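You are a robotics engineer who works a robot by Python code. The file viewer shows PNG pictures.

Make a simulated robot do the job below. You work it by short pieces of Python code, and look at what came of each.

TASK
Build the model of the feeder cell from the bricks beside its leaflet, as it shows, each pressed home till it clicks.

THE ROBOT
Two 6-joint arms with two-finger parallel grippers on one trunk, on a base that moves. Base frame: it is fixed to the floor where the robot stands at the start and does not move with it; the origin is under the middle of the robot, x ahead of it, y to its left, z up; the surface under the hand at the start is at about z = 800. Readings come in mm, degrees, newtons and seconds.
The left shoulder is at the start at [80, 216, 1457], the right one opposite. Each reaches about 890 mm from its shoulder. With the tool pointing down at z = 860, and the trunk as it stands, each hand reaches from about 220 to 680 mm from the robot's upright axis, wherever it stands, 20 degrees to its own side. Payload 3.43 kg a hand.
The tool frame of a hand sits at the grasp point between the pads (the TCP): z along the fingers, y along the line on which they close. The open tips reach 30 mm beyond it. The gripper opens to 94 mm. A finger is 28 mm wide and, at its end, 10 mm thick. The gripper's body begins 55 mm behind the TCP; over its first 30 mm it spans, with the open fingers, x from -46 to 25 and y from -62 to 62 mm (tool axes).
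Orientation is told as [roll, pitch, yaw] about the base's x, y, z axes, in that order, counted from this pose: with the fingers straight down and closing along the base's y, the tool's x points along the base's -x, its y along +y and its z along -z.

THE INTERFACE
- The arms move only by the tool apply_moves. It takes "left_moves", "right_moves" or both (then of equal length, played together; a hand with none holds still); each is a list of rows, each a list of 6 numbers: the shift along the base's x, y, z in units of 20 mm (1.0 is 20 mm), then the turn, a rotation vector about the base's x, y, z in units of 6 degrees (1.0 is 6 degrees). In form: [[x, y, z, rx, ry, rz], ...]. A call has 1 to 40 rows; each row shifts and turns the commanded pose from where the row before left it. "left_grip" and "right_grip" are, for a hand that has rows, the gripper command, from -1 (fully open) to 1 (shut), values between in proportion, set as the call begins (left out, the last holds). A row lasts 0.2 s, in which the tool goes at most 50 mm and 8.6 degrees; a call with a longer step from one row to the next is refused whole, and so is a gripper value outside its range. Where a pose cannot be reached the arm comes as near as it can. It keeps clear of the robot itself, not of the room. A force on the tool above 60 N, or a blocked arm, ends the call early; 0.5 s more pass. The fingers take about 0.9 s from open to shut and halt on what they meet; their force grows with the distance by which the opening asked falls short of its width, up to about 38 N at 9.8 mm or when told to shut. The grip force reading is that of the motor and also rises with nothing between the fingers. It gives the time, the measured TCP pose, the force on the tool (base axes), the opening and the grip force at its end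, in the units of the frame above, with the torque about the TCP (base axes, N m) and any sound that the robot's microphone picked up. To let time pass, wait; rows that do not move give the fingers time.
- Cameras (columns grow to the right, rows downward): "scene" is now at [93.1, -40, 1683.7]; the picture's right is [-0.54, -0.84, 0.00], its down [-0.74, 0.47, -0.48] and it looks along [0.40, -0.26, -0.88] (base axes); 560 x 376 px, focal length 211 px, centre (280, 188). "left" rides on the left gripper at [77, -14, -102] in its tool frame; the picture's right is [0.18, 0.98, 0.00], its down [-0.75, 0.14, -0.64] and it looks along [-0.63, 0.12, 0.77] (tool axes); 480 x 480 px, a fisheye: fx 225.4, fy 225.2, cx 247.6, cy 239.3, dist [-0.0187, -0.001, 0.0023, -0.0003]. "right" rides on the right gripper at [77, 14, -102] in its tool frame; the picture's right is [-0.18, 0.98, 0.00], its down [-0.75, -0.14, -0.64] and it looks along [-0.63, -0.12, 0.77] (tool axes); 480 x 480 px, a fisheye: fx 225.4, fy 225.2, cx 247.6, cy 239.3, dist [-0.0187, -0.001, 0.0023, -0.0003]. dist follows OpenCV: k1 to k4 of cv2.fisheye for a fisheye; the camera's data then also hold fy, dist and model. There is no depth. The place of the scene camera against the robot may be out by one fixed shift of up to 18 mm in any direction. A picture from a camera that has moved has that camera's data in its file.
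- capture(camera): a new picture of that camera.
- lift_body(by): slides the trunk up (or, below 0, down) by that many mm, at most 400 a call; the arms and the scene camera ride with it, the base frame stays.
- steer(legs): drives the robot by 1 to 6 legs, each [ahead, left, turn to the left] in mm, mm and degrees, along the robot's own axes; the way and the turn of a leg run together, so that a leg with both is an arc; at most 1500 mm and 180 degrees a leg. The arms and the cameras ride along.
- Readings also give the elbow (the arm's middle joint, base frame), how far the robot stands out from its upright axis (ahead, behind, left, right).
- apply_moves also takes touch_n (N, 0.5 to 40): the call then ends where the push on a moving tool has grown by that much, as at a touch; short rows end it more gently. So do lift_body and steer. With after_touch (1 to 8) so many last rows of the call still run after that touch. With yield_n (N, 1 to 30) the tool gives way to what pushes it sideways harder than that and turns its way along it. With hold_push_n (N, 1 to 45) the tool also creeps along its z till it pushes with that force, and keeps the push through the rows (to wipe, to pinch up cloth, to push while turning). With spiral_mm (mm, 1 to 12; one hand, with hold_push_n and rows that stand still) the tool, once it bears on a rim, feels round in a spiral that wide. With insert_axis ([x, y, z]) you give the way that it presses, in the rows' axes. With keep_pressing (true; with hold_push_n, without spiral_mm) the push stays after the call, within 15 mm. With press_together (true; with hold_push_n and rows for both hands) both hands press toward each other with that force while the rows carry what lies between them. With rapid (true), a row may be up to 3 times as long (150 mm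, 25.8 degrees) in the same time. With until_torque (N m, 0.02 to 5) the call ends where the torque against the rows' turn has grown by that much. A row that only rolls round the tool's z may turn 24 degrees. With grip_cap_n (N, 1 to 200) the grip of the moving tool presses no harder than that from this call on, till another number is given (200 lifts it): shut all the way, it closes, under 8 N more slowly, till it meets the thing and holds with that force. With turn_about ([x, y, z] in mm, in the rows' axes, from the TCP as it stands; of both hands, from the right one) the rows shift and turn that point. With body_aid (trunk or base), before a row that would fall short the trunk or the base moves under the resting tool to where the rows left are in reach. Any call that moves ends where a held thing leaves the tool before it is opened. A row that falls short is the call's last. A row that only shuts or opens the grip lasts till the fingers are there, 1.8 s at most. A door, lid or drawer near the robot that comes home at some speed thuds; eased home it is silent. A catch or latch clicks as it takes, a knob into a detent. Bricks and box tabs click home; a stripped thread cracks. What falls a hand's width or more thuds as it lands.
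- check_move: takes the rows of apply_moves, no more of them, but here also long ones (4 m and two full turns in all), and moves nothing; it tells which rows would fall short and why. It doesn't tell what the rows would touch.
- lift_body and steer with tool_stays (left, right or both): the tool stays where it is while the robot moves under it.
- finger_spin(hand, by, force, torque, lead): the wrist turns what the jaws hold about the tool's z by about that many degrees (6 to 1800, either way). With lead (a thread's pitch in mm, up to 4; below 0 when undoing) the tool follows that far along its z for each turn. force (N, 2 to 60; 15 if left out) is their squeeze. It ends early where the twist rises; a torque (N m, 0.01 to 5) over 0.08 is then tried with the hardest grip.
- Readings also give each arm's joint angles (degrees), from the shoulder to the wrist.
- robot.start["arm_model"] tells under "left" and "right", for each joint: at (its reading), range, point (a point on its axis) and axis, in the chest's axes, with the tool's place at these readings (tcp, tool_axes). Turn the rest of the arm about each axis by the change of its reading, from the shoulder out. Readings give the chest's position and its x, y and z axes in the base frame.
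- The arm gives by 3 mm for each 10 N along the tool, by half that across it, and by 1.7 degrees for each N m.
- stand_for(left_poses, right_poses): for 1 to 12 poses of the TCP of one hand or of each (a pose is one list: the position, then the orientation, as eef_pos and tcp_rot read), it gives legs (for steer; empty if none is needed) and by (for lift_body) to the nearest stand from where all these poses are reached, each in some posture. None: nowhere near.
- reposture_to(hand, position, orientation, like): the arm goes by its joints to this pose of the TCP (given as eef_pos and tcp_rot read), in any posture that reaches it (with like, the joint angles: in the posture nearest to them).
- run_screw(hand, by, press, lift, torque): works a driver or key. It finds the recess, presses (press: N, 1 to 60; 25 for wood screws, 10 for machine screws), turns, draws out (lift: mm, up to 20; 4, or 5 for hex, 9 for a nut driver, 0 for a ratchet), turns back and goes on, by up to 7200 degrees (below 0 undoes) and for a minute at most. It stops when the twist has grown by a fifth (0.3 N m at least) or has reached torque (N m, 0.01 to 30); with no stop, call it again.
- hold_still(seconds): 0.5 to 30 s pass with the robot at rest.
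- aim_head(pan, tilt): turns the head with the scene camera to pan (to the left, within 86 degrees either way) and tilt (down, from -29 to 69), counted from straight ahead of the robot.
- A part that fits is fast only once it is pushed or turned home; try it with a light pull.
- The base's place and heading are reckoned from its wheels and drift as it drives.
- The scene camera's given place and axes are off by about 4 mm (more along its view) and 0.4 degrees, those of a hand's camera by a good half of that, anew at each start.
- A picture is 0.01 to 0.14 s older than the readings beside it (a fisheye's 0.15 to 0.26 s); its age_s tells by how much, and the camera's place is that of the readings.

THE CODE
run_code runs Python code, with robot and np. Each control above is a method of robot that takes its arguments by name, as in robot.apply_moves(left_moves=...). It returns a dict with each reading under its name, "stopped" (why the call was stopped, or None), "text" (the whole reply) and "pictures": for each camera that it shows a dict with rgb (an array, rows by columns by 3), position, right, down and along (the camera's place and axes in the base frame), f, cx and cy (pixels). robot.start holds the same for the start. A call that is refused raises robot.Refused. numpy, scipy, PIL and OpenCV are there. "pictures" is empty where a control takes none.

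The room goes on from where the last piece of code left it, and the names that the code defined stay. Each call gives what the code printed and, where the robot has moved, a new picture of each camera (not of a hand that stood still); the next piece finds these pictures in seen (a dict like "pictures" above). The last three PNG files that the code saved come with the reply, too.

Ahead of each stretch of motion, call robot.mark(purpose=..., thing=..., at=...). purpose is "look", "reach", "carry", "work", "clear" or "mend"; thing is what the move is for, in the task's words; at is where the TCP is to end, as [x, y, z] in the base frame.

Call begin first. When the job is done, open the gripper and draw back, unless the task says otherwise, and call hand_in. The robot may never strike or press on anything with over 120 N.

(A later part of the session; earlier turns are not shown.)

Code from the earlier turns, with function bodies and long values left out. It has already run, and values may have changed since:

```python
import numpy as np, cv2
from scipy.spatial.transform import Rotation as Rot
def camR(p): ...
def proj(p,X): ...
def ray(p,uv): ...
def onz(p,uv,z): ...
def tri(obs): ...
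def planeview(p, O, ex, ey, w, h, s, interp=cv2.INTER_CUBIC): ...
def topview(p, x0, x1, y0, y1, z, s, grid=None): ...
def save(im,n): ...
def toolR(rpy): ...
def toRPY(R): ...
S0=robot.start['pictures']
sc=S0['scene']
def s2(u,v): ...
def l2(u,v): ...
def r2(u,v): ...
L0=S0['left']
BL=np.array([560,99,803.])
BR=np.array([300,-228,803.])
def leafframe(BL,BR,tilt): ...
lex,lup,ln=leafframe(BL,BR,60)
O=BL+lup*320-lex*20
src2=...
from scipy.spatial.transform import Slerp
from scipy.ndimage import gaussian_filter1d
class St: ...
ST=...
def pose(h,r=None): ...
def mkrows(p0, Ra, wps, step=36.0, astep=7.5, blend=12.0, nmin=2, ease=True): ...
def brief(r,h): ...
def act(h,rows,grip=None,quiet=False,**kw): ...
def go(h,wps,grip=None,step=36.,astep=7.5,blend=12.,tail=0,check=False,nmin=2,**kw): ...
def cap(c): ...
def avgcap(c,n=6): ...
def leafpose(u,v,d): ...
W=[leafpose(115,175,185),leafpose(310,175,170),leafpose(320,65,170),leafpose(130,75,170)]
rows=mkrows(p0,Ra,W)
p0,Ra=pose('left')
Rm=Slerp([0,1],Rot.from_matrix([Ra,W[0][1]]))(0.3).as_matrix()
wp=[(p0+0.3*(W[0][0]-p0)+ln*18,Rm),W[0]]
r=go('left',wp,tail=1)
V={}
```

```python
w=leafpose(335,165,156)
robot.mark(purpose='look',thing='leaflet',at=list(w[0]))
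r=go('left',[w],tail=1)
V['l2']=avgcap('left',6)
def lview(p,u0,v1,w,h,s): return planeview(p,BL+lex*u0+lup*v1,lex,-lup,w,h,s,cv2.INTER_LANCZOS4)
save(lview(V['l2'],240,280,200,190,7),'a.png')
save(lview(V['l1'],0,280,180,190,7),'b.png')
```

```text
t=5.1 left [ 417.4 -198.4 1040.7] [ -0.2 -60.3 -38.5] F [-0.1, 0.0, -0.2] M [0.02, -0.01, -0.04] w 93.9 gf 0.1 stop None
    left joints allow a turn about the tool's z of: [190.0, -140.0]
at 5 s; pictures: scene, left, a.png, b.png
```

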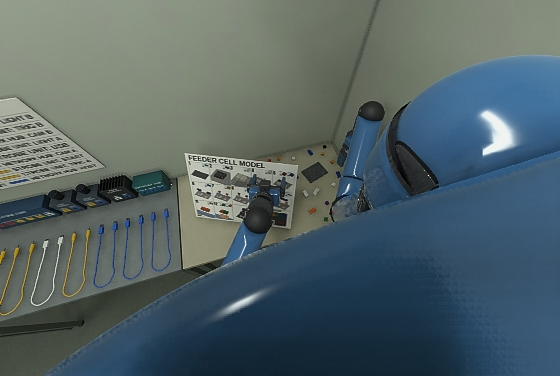

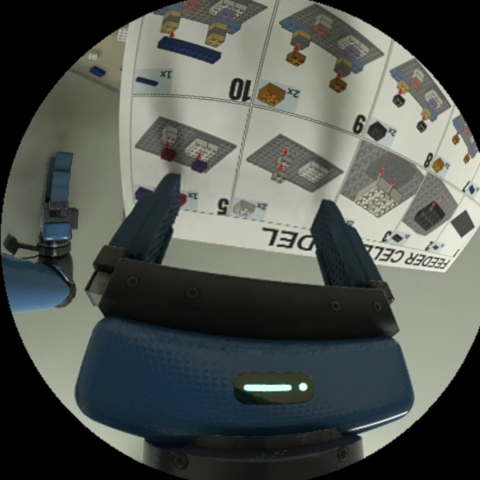

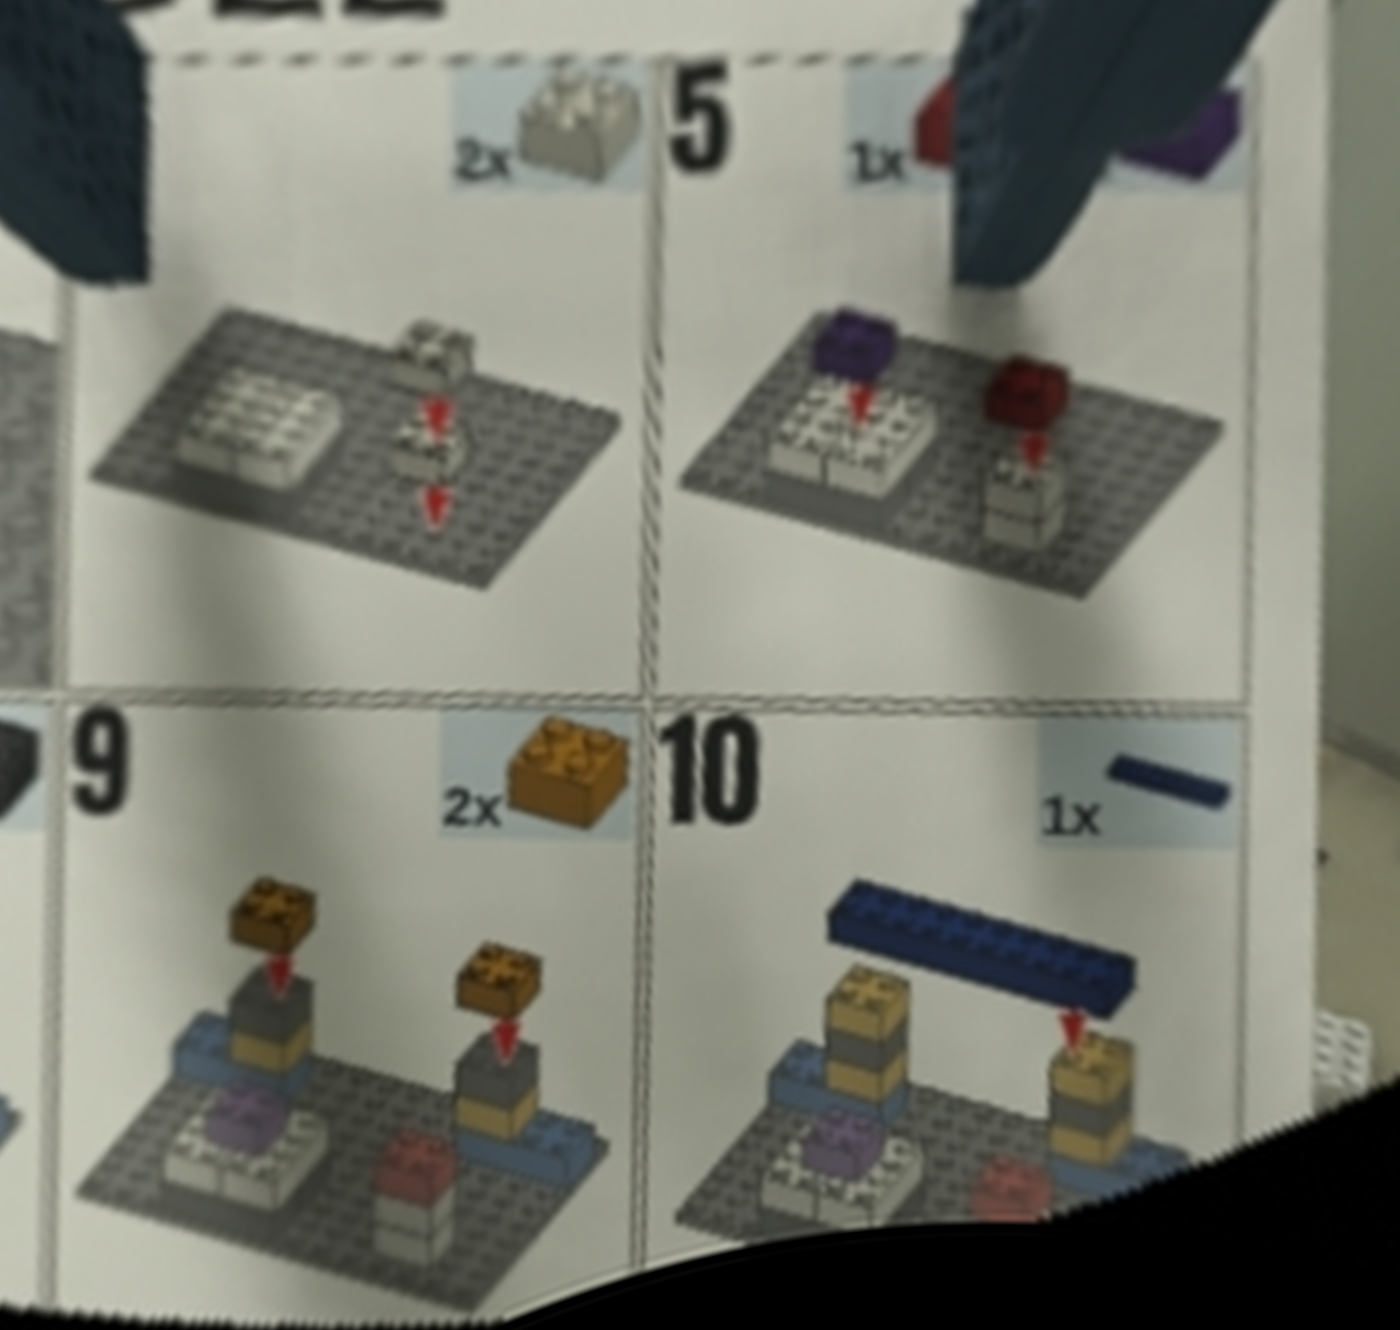

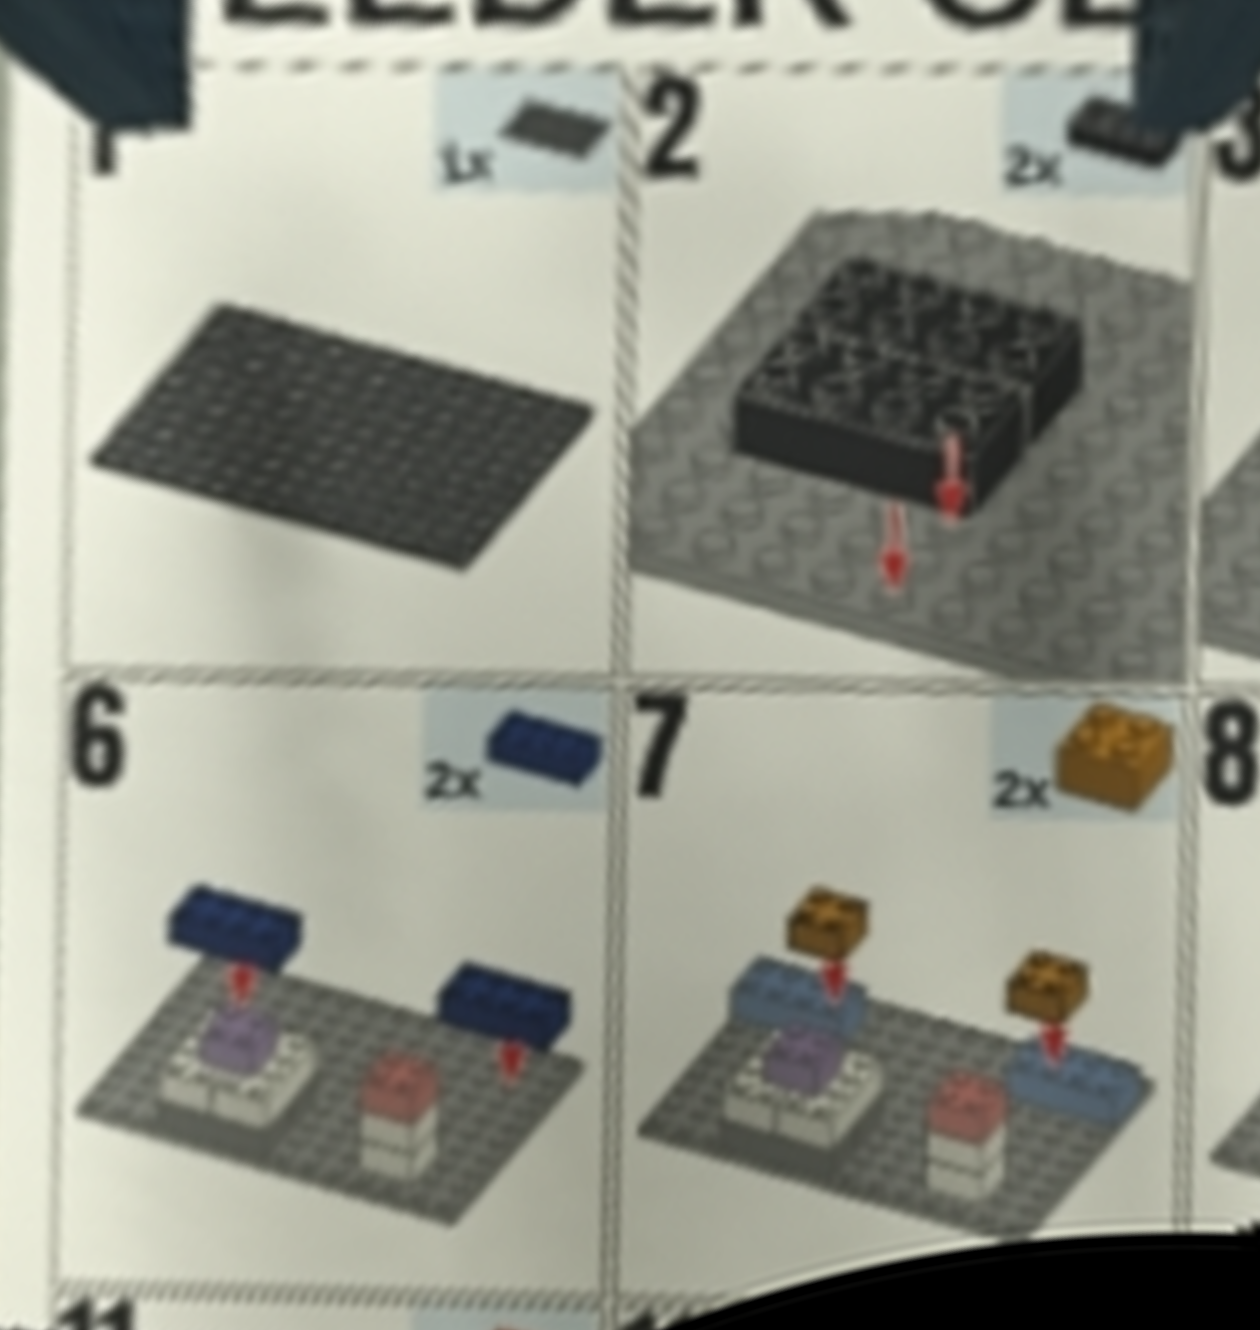

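```python
w=leafpose(318,48,156)
print(go('left',[w],check=True)['text'])
robot.mark(purpose='look',thing='leaflet',at=list(w[0]))
r=go('left',[w],tail=1)
V['l3']=avgcap('left',6)
save(lview(V['l3'],285,105,140,110,10),'a.png')
save(lview(V['l3'],160,105,140,110,10),'b.png')
```

```text
every row is in reach
t=6.8 left [ 383.3 -149.2  937.2] [ -0.3 -60.3 -38.5] F [-0.3, 0.1, -0.5] M [0.03, 0.01, 0.04] w 93.9 gf 0.1 stop None
    left joints allow a turn about the tool's z of: [210.0, -130.0]
at 7 s; pictures: scene, left, a.png, b.png
```

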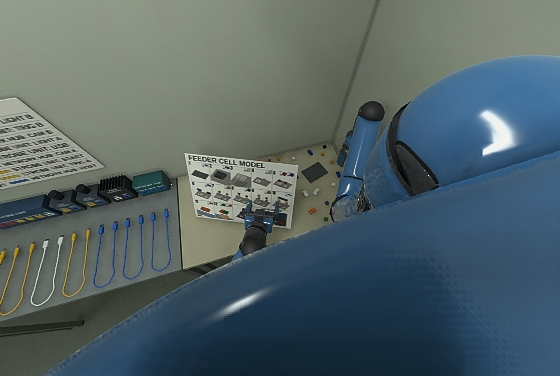

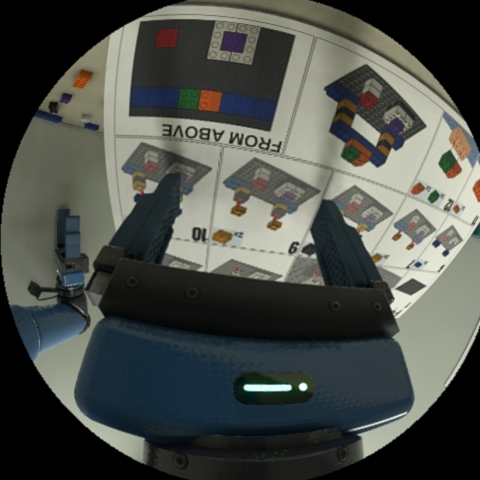

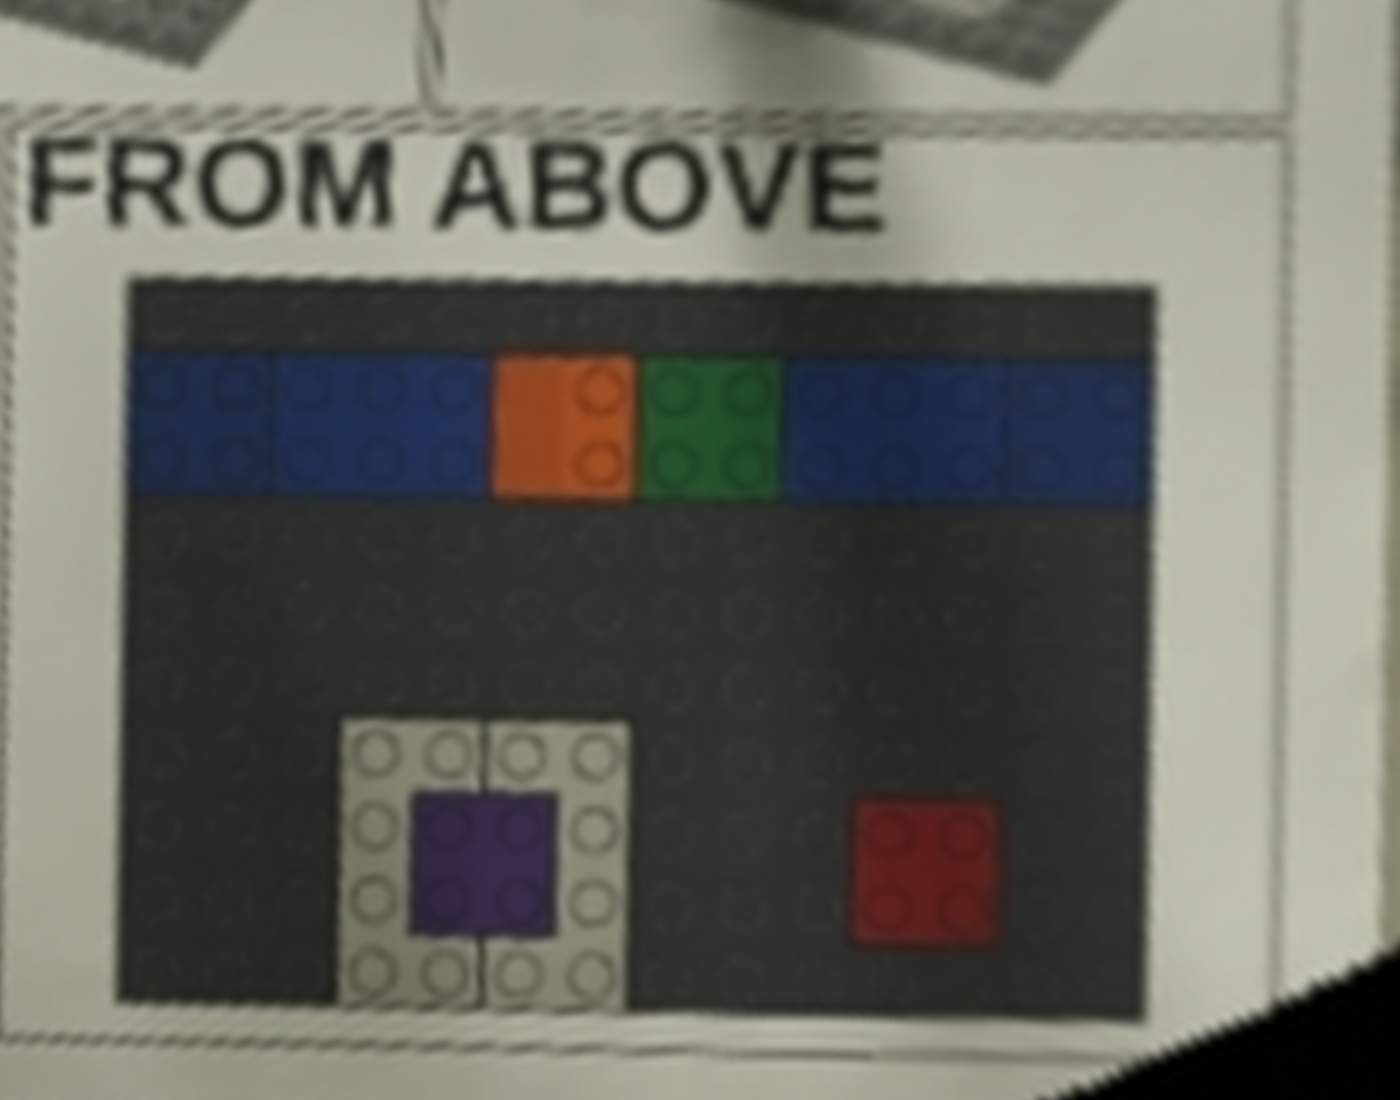

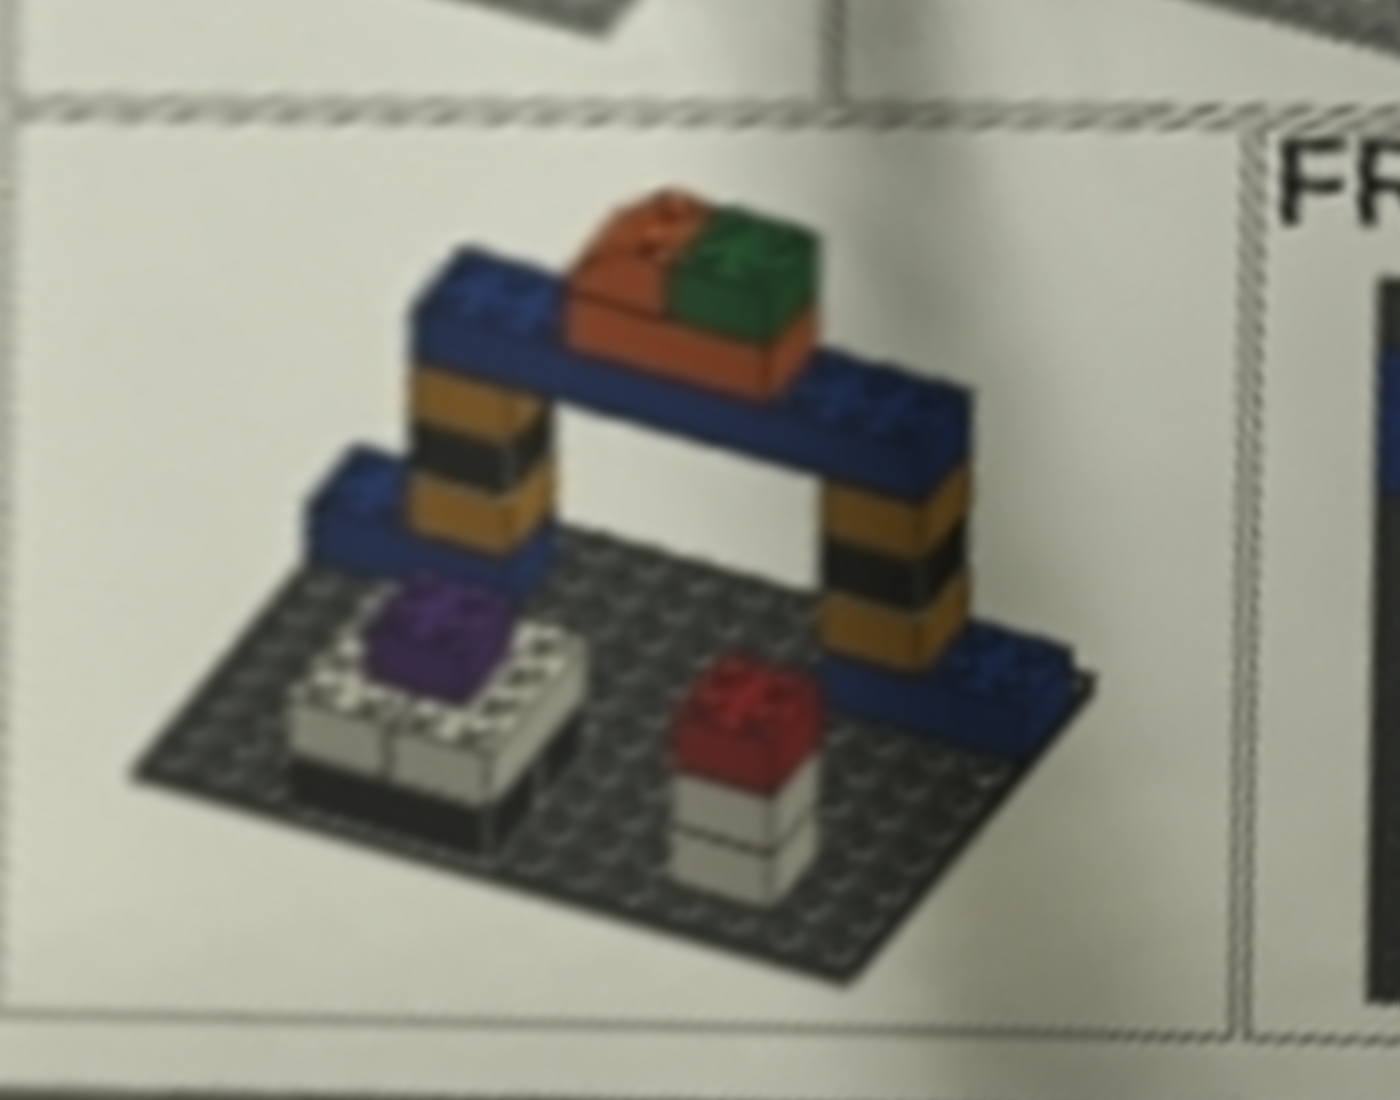

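```python
def persp(p,center,up,fov,size):
    c=np.asarray(center,float)-p['position']; c/=np.linalg.norm(c)
    r=np.cross(c,up); r/=np.linalg.norm(r); d=np.cross(c,r)
    f=size/2/np.tan(np.radians(fov/2))
    u,v=np.meshgrid(np.arange(size)-size/2,np.arange(size)-size/2)
    X=p['position']+100*(c+u[...,None]/f*r+v[...,None]/f*d)
    m=proj(p,X).astype(np.float32)
    return dict(position=p['position'],right=r,down=d,along=c,f=f,cx=size/2,cy=size/2,rgb=cv2.remap(p['rgb'],m[...,0],m[...,1],cv2.INTER_CUBIC))
def stretch(im,lo=1,hi=99,g=1.0):
    a,b=np.percentile(im,[lo,hi]); return (np.clip((im.astype(float)-a)/(b-a),0,1)**g*255).astype(np.uint8)
pa=persp(V['l2'],[400,-560,1000],[0,0,1],80,1000); save(pa['rgb'],'a.png')
pb=persp(V['l1'],[600,-560,1100],[0,0,1],90,1000); save(pb['rgb'],'b.png')
V['s1']=avgcap('scene',8)
save(cv2.resize(V['s1']['rgb'][0:260,140:400],None,fx=5,fy=5,interpolation=cv2.INTER_CUBIC),'c.png')
```

```text
at 7 s; pictures: a.png, b.png, c.png
```

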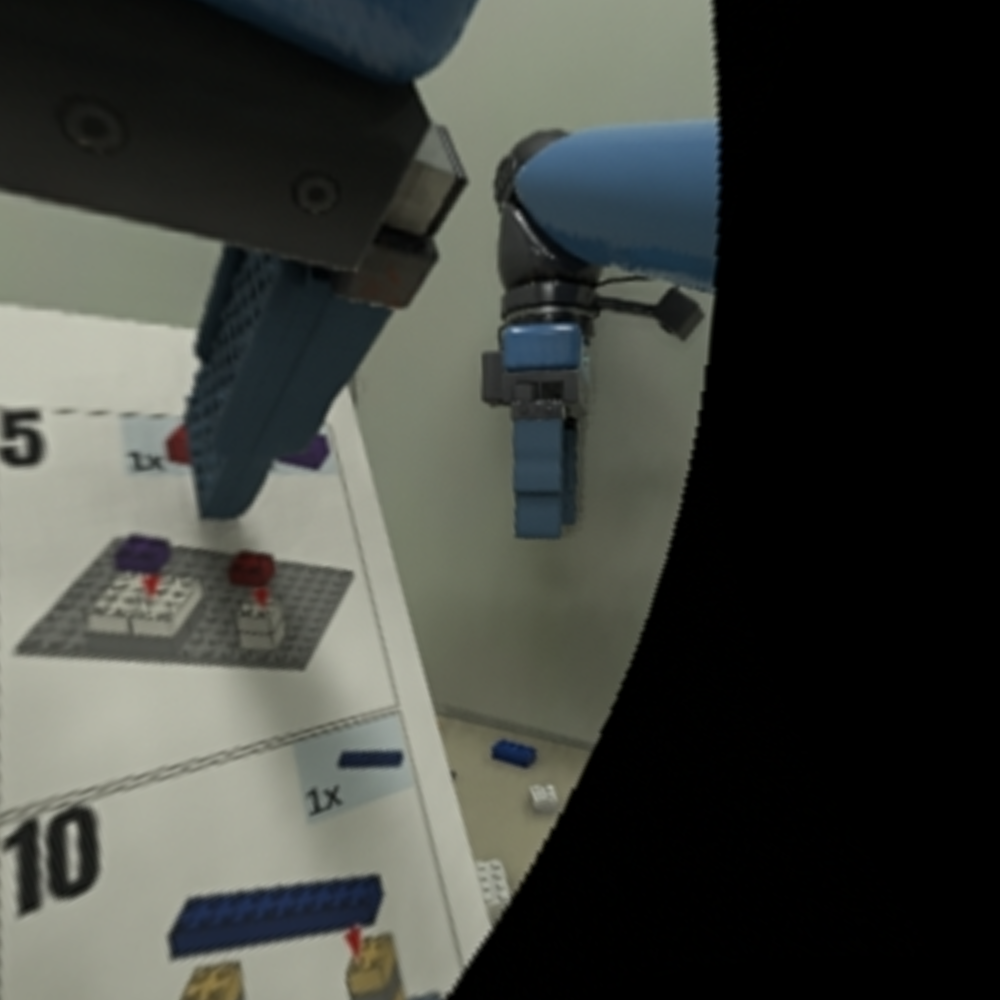

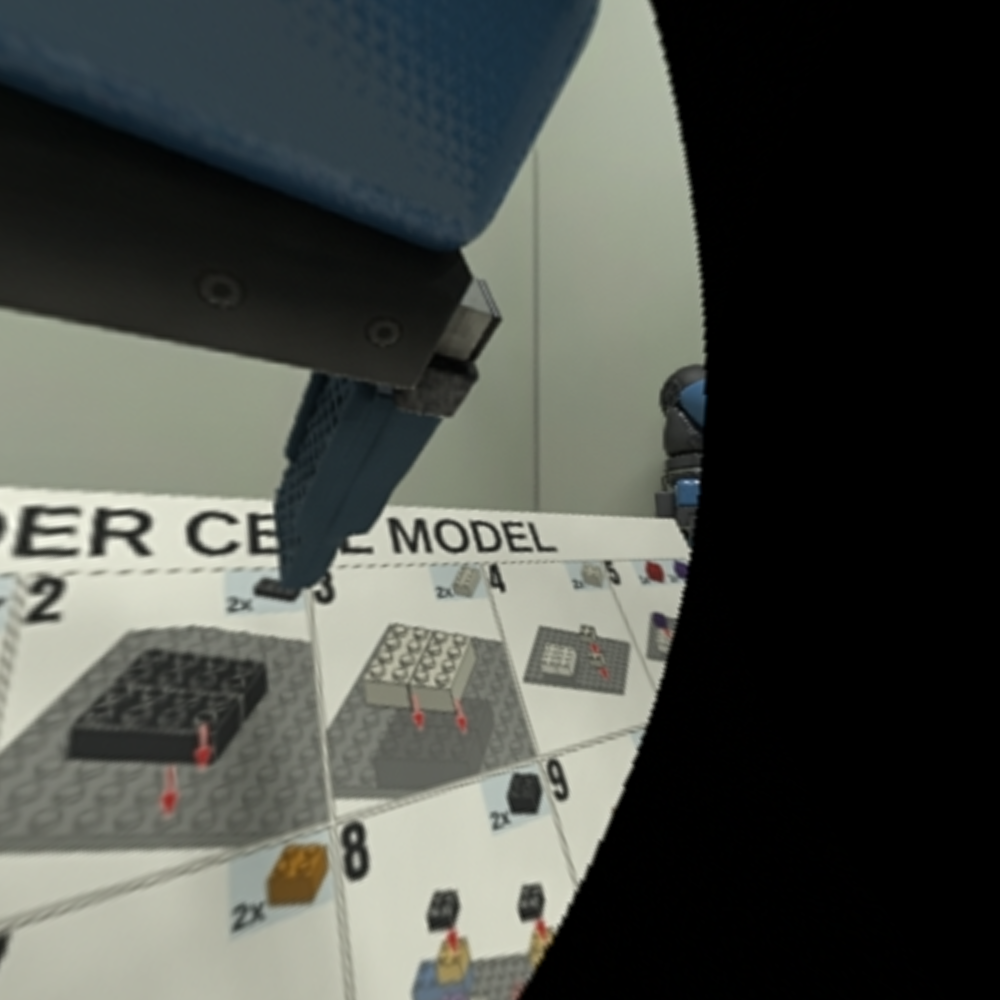

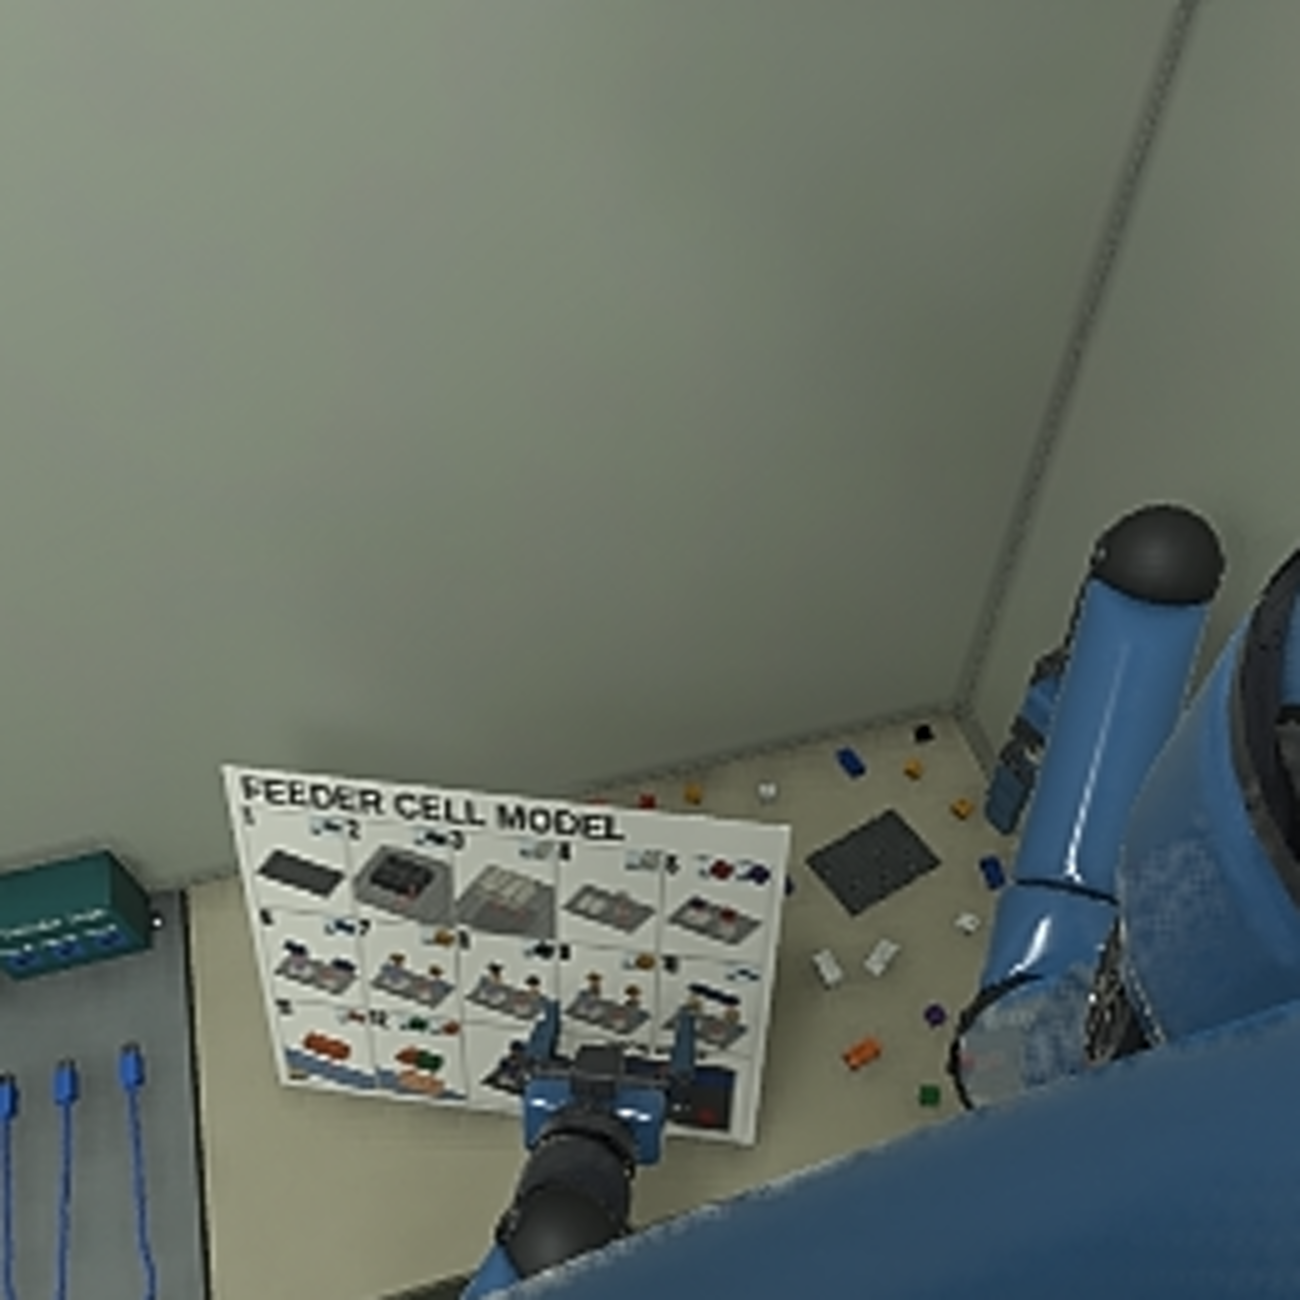

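```python
def s5(u,v): return np.array([140+(u+.5)/5-.5,(v+.5)/5-.5])
s1=V['s1']
def hl(p,uv):
    d=ray(p,uv); return p['position'][:2],d[:2]/np.linalg.norm(d[:2])
def isect(a,b):
    t=np.linalg.solve(np.array([a[1],-b[1]]).T,b[0]-a[0]); return a[0]+t[0]*a[1]
A=hl(pb,np.array([535,300.])); 
for uv in [(965,700),(1075,360),(1188,5)]:
    B=hl(s1,s5(*uv)); print(isect(A,B))
for uv in [(503,640),(497,690)]:
    B=hl(S0['right'],r2(*uv)); print('r',isect(A,B))
for uv in [(547,10),(527,250),(518,450),(521,645),(650,657),(780,662),(1000,672),(1150,672),(770,32),(1020,135)]:
    print(uv,onz(S0['right'],r2(*uv),800))
for uv in [(955,712),(600,790),(190,890),(210,1290),(400,1295)]:
    print(uv,onz(s1,s5(*uv),800))
save(stretch(cv2.resize(S0['right']['rgb'][200:330,160:480],None,fx=4,fy=4,interpolation=cv2.INTER_CUBIC)),'a.png')
```

```text
[ 574.33858039 -667.55790384]
[ 574.56729988 -668.7154346 ]
[ 574.27063904 -667.21405818]
r [ 578.18265174 -687.01243674]
r [ 577.38752583 -682.98836909]
(547, 10) [ 161.06543137 -550.11598542  800.        ]
(527, 250) [ 300.64138404 -589.1921408   800.        ]
(518, 450) [ 418.49368553 -624.70661601  800.        ]
(521, 645) [ 579.42013369 -670.96735373  800.        ]
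(650, 657) [ 611.08986885 -572.90693576  800.        ]
(780, 662) [ 639.01764821 -467.14990503  800.        ]
(1000, 672) [ 712.90231322 -225.44326153  800.        ]
(1150, 672) [801.18163557  81.97323056 800.        ]
(770, 32) [ 190.48038187 -440.67365854  800.        ]
(1020, 135) [ 239.07585358 -287.29916107  800.        ]
(955, 712) [ 593.5022779  -682.26817502  800.        ]
(600, 790) [ 708.7529715 -305.6027486  800.       ]
(190, 890) [818.80429623  94.21648023 800.        ]
(210, 1290) [443.05006651 209.11126566 800.        ]
(400, 1295) [357.13884379  80.9989784  800.        ]
at 7 s; pictures: a.png
```

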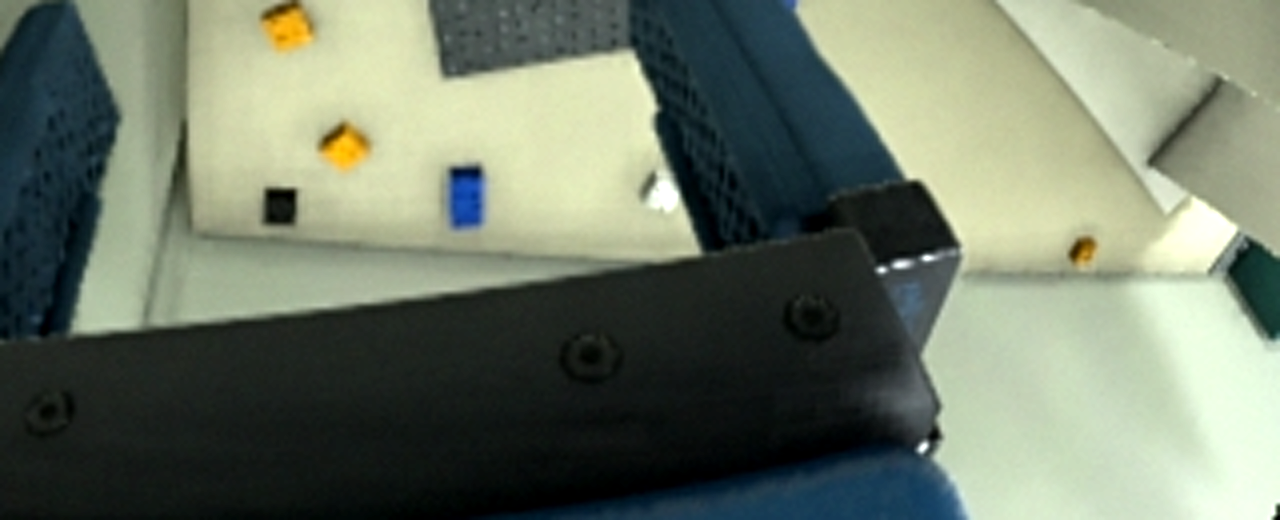

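```python
for nm,p,uvs in [('L',L0,[l2(345,1110),l2(385,1140),l2(430,1185),l2(410,1178)]),('R',S0['right'],[r2(770,5),r2(765,30),r2(900,70),r2(1020,130)])]:
    for uv in uvs:
        print(nm,[np.round(onz(p,uv,z)) for z in (100,300,500,800)])
save(persp(L0,[100,0,500],[1,0,0],70,800)['rgb'],'a.png')
save(persp(S0['right'],[150,-300,500],[1,0,0],80,800)['rgb'],'b.png')
save(persp(V['l3'],[300,-500,800],[0,0,1],80,800)['rgb'],'c.png')
print(ST.last['text'])
```

```text
L [array([ 97., 316., 100.]), array([167., 249., 300.]), array([236., 182., 500.]), array([341.,  81., 800.])]
L [array([ 67., 235., 100.]), array([142., 184., 300.]), array([218., 133., 500.]), array([332.,  56., 800.])]
L [array([  2., 143., 100.]), array([ 90., 110., 300.]), array([179.,  77., 500.]), array([312.,  28., 800.])]
L [array([  4., 178., 100.]), array([ 92., 138., 300.]), array([180.,  98., 500.]), array([312.,  39., 800.])]
R [array([ -88., -214.,  100.]), array([ -13., -278.,  300.]), array([  61., -342.,  500.]), array([ 172., -437.,  800.])]
R [array([ -33., -233.,  100.]), array([  30., -293.,  300.]), array([  94., -353.,  500.]), array([ 189., -443.,  800.])]
R [array([ 33.,   7., 100.]), array([  83., -100.,  300.]), array([ 134., -208.,  500.]), array([ 210., -369.,  800.])]
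R [array([117., 272., 100.]), array([151., 112., 300.]), array([185., -47., 500.]), array([ 236., -287.,  800.])]
time: 6.8
left_eef_pos: [383.3, -149.2, 937.2]
left_tcp_rot: [-0.3, -60.3, -38.5]
left_force: [-0.3, 0.1, -0.5]
left_moment: [0.03, 0.01, 0.04]
left_gripper_width: 93.9
left_grasp_force: 0.1
left_joint angles: [-57.1, -7.9, 0.0, 95.0, -31.3, -32.1, 36.8]
left_elbow: [72.2, 225.5, 1093.4]
right_eef_pos: [366.0, -551.9, 1010.9]
right_tcp_rot: [0.0, 0.0, 0.1]
right_force: [-0.3, -0.2, -0.2]
right_moment: [-0.06, 0.02, 0.01]
right_gripper_width: 94.1
right_grasp_force: 0.0
right_joint angles: [49.6, 16.3, 0.0, 98.2, 0.0, -114.5, -49.6]
right_elbow: [168.9, -322.4, 1120.1]
left joints allow a turn about the tool's z of: [210.0, -130.0]
trunk travel left (down, up): [-788.0, 52.0]
robot x, y, heading: [-1.1, -0.8, -0.0]
stands out: [444.0, 333.0, 312.0, 614.0]
chest position: [0.4, -0.1, 1457.4]
chest axes: [[1.0, 0.0, -0.0002], [0.0, 1.0, 0.0002], [0.0002, -0.0002, 1.0]]
head pan, tilt: [-32.4, 61.3]
at 7 s; pictures: a.png, b.png, c.png
```

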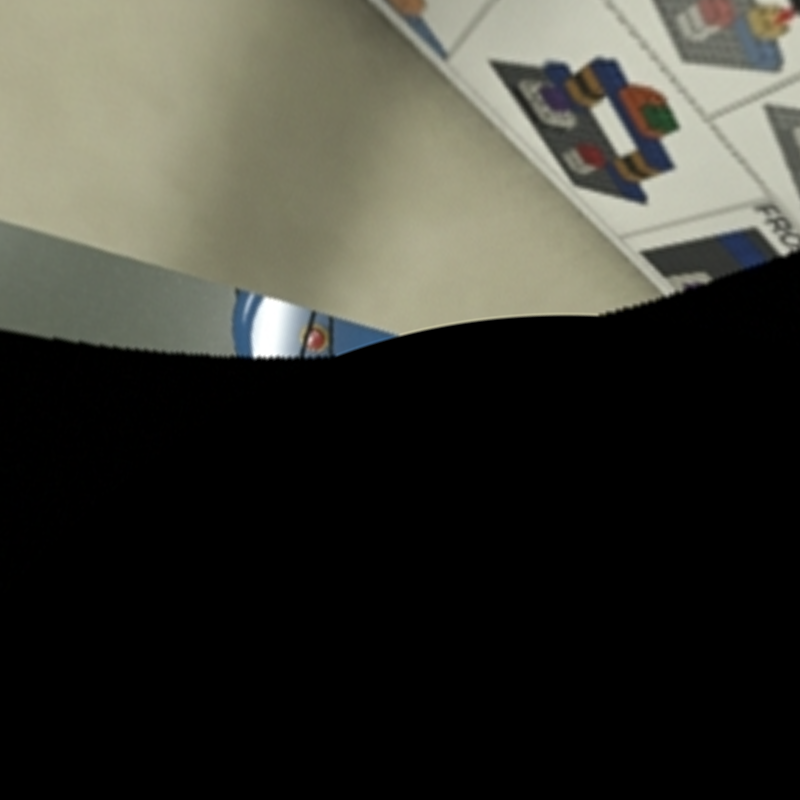

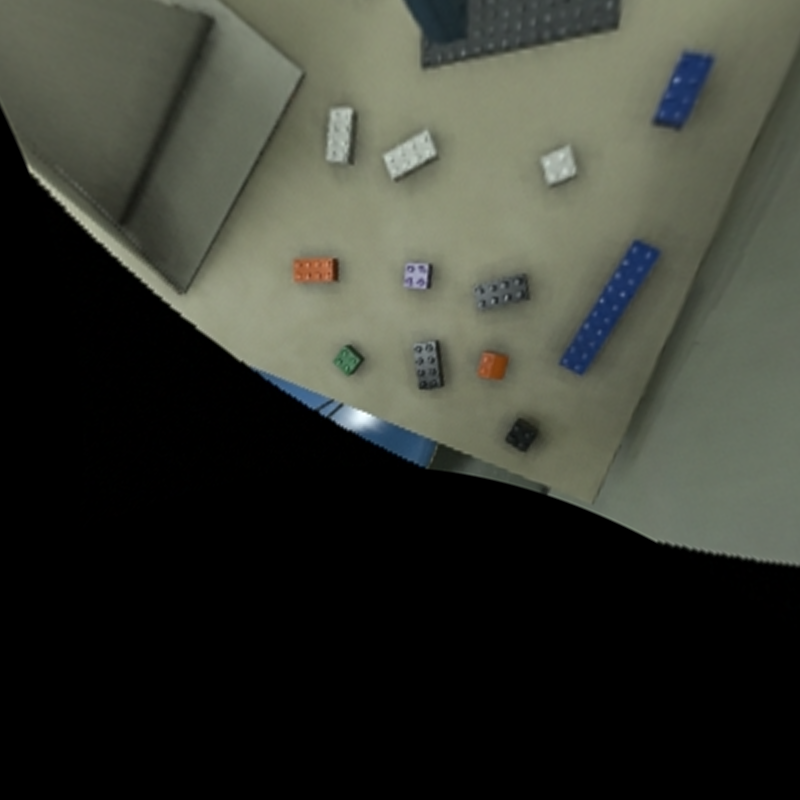

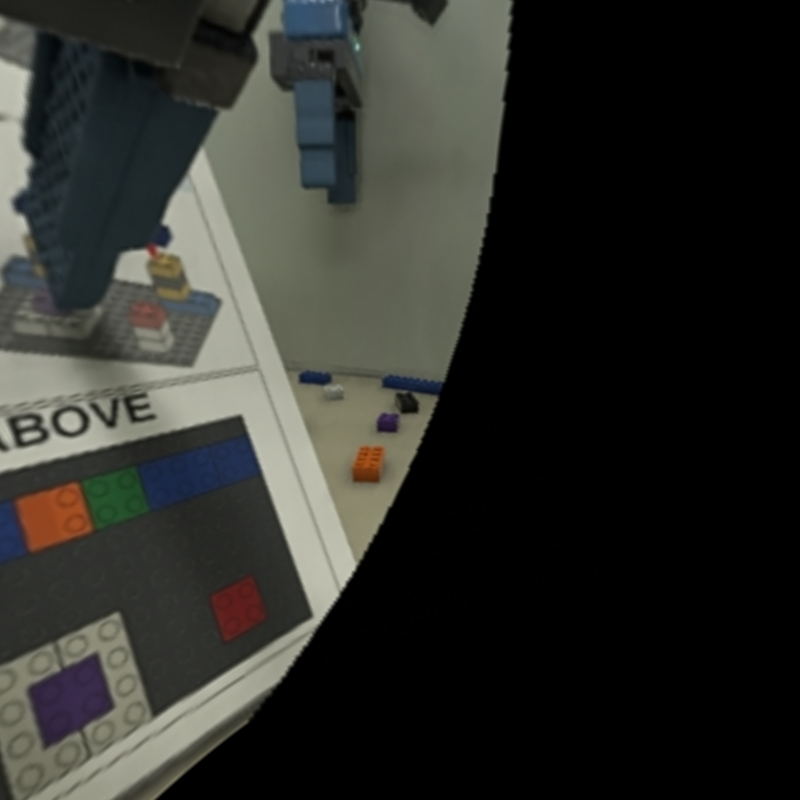

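```python
def go2(wl,wr,gl=None,gr=None,check=False,tail=0,**kw):
    best=None
    pl,Rl=pose('left'); pr,Rr=pose('right')
    a=mkrows(pl,Rl,wl); b=mkrows(pr,Rr,wr); n=max(len(a),len(b))
    a=mkrows(pl,Rl,wl,nmin=n)+[[0.]*6]*tail; b=mkrows(pr,Rr,wr,nmin=n)+[[0.]*6]*tail
    if check: return robot.check_move(left_moves=a,right_moves=b)
    if gl is not None: kw['left_grip']=gl
    if gr is not None: kw['right_grip']=gr
    r=robot.apply_moves(left_moves=a,right_moves=b,**kw); ST.last=r; brief(r,'left'); brief(r,'right'); return r
pl,Rl=pose('left')
wl=[(pl+ln*60+np.array([0,60,10]),toolR([0,-42,-25])),(np.array([300,240,1000.]),toolR([0,0,0]))]
wr=[(np.array([515,-440,950.]),toolR([0,-30,50]))]
print(go2(wl,wr,check=True)['text'])
```

```text
every row is in reach
at 7 s; pictures: scene
```

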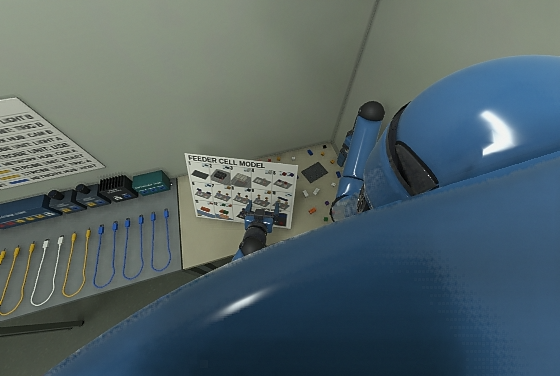

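```python
src3 = r'''
from scipy.optimize import least_squares
AM=robot.start['arm_model']; JI=[0,1,3,4,5,6]
def rodr(a,t):
    K=np.array([[0,-a[2],a[1]],[a[2],0,-a[0]],[-a[1],a[0],0]]); return np.eye(3)+np.sin(t)*K+(1-np.cos(t))*K@K
_AM={h:dict(at=np.array(AM[h]['at']),pt=np.array(AM[h]['point']),ax=np.array([np.array(a)/max(np.linalg.norm(a),1e-9) for a in AM[h]['axis']]),tcp=np.array(AM[h]['tcp']),R=np.array(AM[h]['tool_axes']).T,rg=np.array(AM[h]['range'])) for h in ('left','right')}
def chest(r=None):
    r=r or ST.last; return np.array(r['chest position'],float),np.array(r['chest axes'],float).T
def fk(h,q,ch):
    m=_AM[h]; R=ch[1].copy(); t=ch[0].copy(); pts={}; axs={}
    for k,j in enumerate(JI):
        pts[j]=R@m['pt'][j]+t; axs[j]=R@m['ax'][j]
        Rj=rodr(m['ax'][j],np.radians(q[k]-m['at'][j]))
        t=t+R@(m['pt'][j]-Rj@m['pt'][j]); R=R@Rj
    return R@m['tcp']+t,R@m['R'],pts,axs
def ik(h,p,R,q0,ch,it=40):
    q=np.array(q0,float); rg=_AM[h]['rg'][JI]
    for _ in range(it):
        pp,RR,pts,axs=fk(h,q,ch)
        e=np.concatenate([p-pp,200*Rot.from_matrix(R@RR.T).as_rotvec()])
        if np.linalg.norm(e)<0.05: break
        J=np.array([np.concatenate([np.cross(axs[j],pp-pts[j]),200*axs[j]]) for j in JI]).T
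        dq=np.degrees(J.T@np.linalg.solve(J@J.T+25*np.eye(6),e))
        dq*=min(1,25/np.abs(dq).max()); q=np.clip(q+dq,rg[:,0],rg[:,1])
    return q,float(np.linalg.norm(e))
def qnow(h): return np.array(ST.last[h+'_joint angles'])[JI]
def boxpts(x,y,z,n=(3,5,3)):
    return np.array([[a,b,c] for a in np.linspace(*x,n[0]) for b in np.linspace(*y,n[1]) for c in np.linspace(*z,n[2])])
def toolspheres(h,w):
    s=1 if h=='right' else -1
    A=[('finger',boxpts((-14,14),(w/2,w/2+10),(5,30),(3,2,2)),0),('finger',boxpts((-14,14),(-w/2-10,-w/2),(5,30),(3,2,2)),0),
       ('finger',boxpts((-14,14),(w/2,w/2+15),(-55,5),(2,2,3)),0),('finger',boxpts((-14,14),(-w/2-15,-w/2),(-55,5),(2,2,3)),0),
       ('body',boxpts((-25,25),(-62,62),(-115,-55),(3,7,4)),0),('box',boxpts((-46,-25),(-30,30),(-88,-55),(2,4,3)),0),
       ('cam',np.array([[84,14*s,-111.]]),24),('cam',np.array([[55,10*s,-120.]]),8),
       ('flange',np.array([[0,0,z] for z in (-125.,-145,-165)]),36)]
    return A
ENV=dict(corner=np.array([577.,-684.]),a=np.array([0.961,-0.277]),b=np.array([0.277,0.961]),back=742.,right=-497.,BL=BL.copy(),lex=lex.copy(),lup=lup.copy(),ln=ln.copy(),zt=800.)
def dists(X):
    E=ENV; D={}
    D['back']=E['back']-X[:,:2]@E['a']; D['right']=X[:,:2]@E['b']-E['right']
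    Y=X-E['BL']; u=Y@E['lex']; v=Y@E['lup']; n=Y@E['ln']
    D['leaf']=np.sqrt(np.maximum(np.maximum(-1-u,u-429),0)**2+np.maximum(np.maximum(-5-v,v-303),0)**2+np.maximum(np.maximum(n,-5-n),0)**2)
    bk=np.array([-E['lex'][1],E['lex'][0],0]); bb=Y@bk; z=Y[:,2]
    # wedge of the stand
    n2=np.array([260,45.]); n2=n2/np.linalg.norm(n2)
    D['stand']=np.sqrt(np.maximum(np.maximum(E.get('u0',70)-u,u-E.get('u1',345)),0)**2+np.maximum(np.maximum(n,(bb-182)*n2[0]+z*n2[1]),0)**2)
    return D
def clear(h,q,ch,w=94,table=False):
    p,R,pts,axs=fk(h,q,ch); S=[]
    for nm,P,r in toolspheres(h,w): S.append((nm,P@R.T+p,np.full(len(P),r)))
    t=np.linspace(0,1,14)[:,None]
    S.append(('upper',pts[1]+t*(pts[3]-pts[1]),np.full(14,58.)))
    S.append(('fore',pts[3]+t*(pts[5]-pts[3]),np.linspace(52,36,14)))
    out={}
    for nm,P,r in S:
        for k,d in dists(P).items():
            out[nm+'-'+k]=min(out.get(nm+'-'+k,1e9),float((d-r).min()))
        if table and nm!='finger': out[nm+'-table']=min(out.get(nm+'-table',1e9),float((P[:,2]-r).min()-ENV['zt']))
    return out
def simrows(h,rows,w=94,ch=None,verbose=True,start=None):
    ch=ch or chest(); p,R=pose(h); q=qnow(h)
    if start: p,R,q=start
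    worst={}; emax=0; qs=[]
    for i,r in enumerate(rows):
        p=p+20*np.array(r[:3]); R=Rot.from_rotvec(6*np.array(r[3:]),degrees=True).as_matrix()@R
        q,e=ik(h,p,R,q,ch); emax=max(emax,e); qs.append(q)
        for k,d in clear(h,q,ch,w).items():
            if d<worst.get(k,(1e9,))[0]: worst[k]=(round(d),i)
    ws=sorted(worst.items(),key=lambda kv:kv[1][0])[:4]
    if verbose: print('clearance',ws,'ikerr %.1f'%emax,'q',np.round(q),'n',len(rows))
    return ws[0][1][0],emax,(p,R,q)
def sim(h,wps,w=94,**kw):
    p0,Ra=pose(h); return simrows(h,mkrows(p0,Ra,wps),w,**kw)
'''
open('h3.py','w').write(src3); exec(src3)
for h in ('left','right'): print(fk(h,qnow(h),chest())[0],pose(h)[0])
sim('left',wl); sim('right',wr);
```

```text
[ 383.32890027 -148.81516542  938.71981646] [ 383.3 -149.2  937.2]
[ 366.27856116 -551.8321868  1013.02889705] [ 366.  -551.9 1010.9]
clearance [('finger-leaf', (32, 0)), ('finger-stand', (33, 0)), ('body-leaf', (117, 0)), ('body-stand', (117, 0))] ikerr 1.7 q [   6.  -19.  134.    0. -115.   -6.] n 14
clearance [('body-right', (6, 0)), ('finger-right', (10, 0)), ('fore-right', (35, 0)), ('cam-right', (36, 0))] ikerr 0.0 q [ 39.  20.  77.  30. -95. -86.] n 10
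at 7 s; pictures: none, as the robot has not moved
```

```python
wl[-1]=(np.array([300,240,990.]),toolR([0,-10,0]))
sim('left',wl)
robot.mark(purpose='look',thing='bricks behind the leaflet',at=[515,-440,950])
r=go2(wl,wr,tail=1)
V['r1']=avgcap('right',6)
save(cv2.resize(V['r1']['rgb'][::-1,::-1],None,fx=2.5,fy=2.5,interpolation=cv2.INTER_CUBIC),'a.png')
save(topview(V['r1'],350,850,-700,100,805,1.7,50),'b.png')
```

```text
clearance [('finger-leaf', (32, 0)), ('finger-stand', (33, 0)), ('body-leaf', (117, 0)), ('body-stand', (117, 0))] ikerr 0.0 q [   8.  -26.  136.    1. -101.   -7.] n 14
t=10.1 left [299.9 240.5 990.1] [ 0.4 -9.5 -0.2] F [0.2, 0.2, 0.0] M [0.02, -0.03, 0.02] w 93.9 gf 0.1 stop None
    left joints allow a turn about the tool's z of: [160.0, -170.0] | right joints allow a turn about the tool's z of: [250.0, -80.0]
t=10.1 right [ 516.  -441.5  950.2] [  0.  -30.   49.7] F [-0.3, 0.4, -0.2] M [-0.02, 0.0, -0.02] w 94.1 gf 0.1 stop None
    left joints allow a turn about the tool's z of: [160.0, -170.0] | right joints allow a turn about the tool's z of: [250.0, -80.0]
at 10 s; pictures: scene, right, left, a.png, b.png
```

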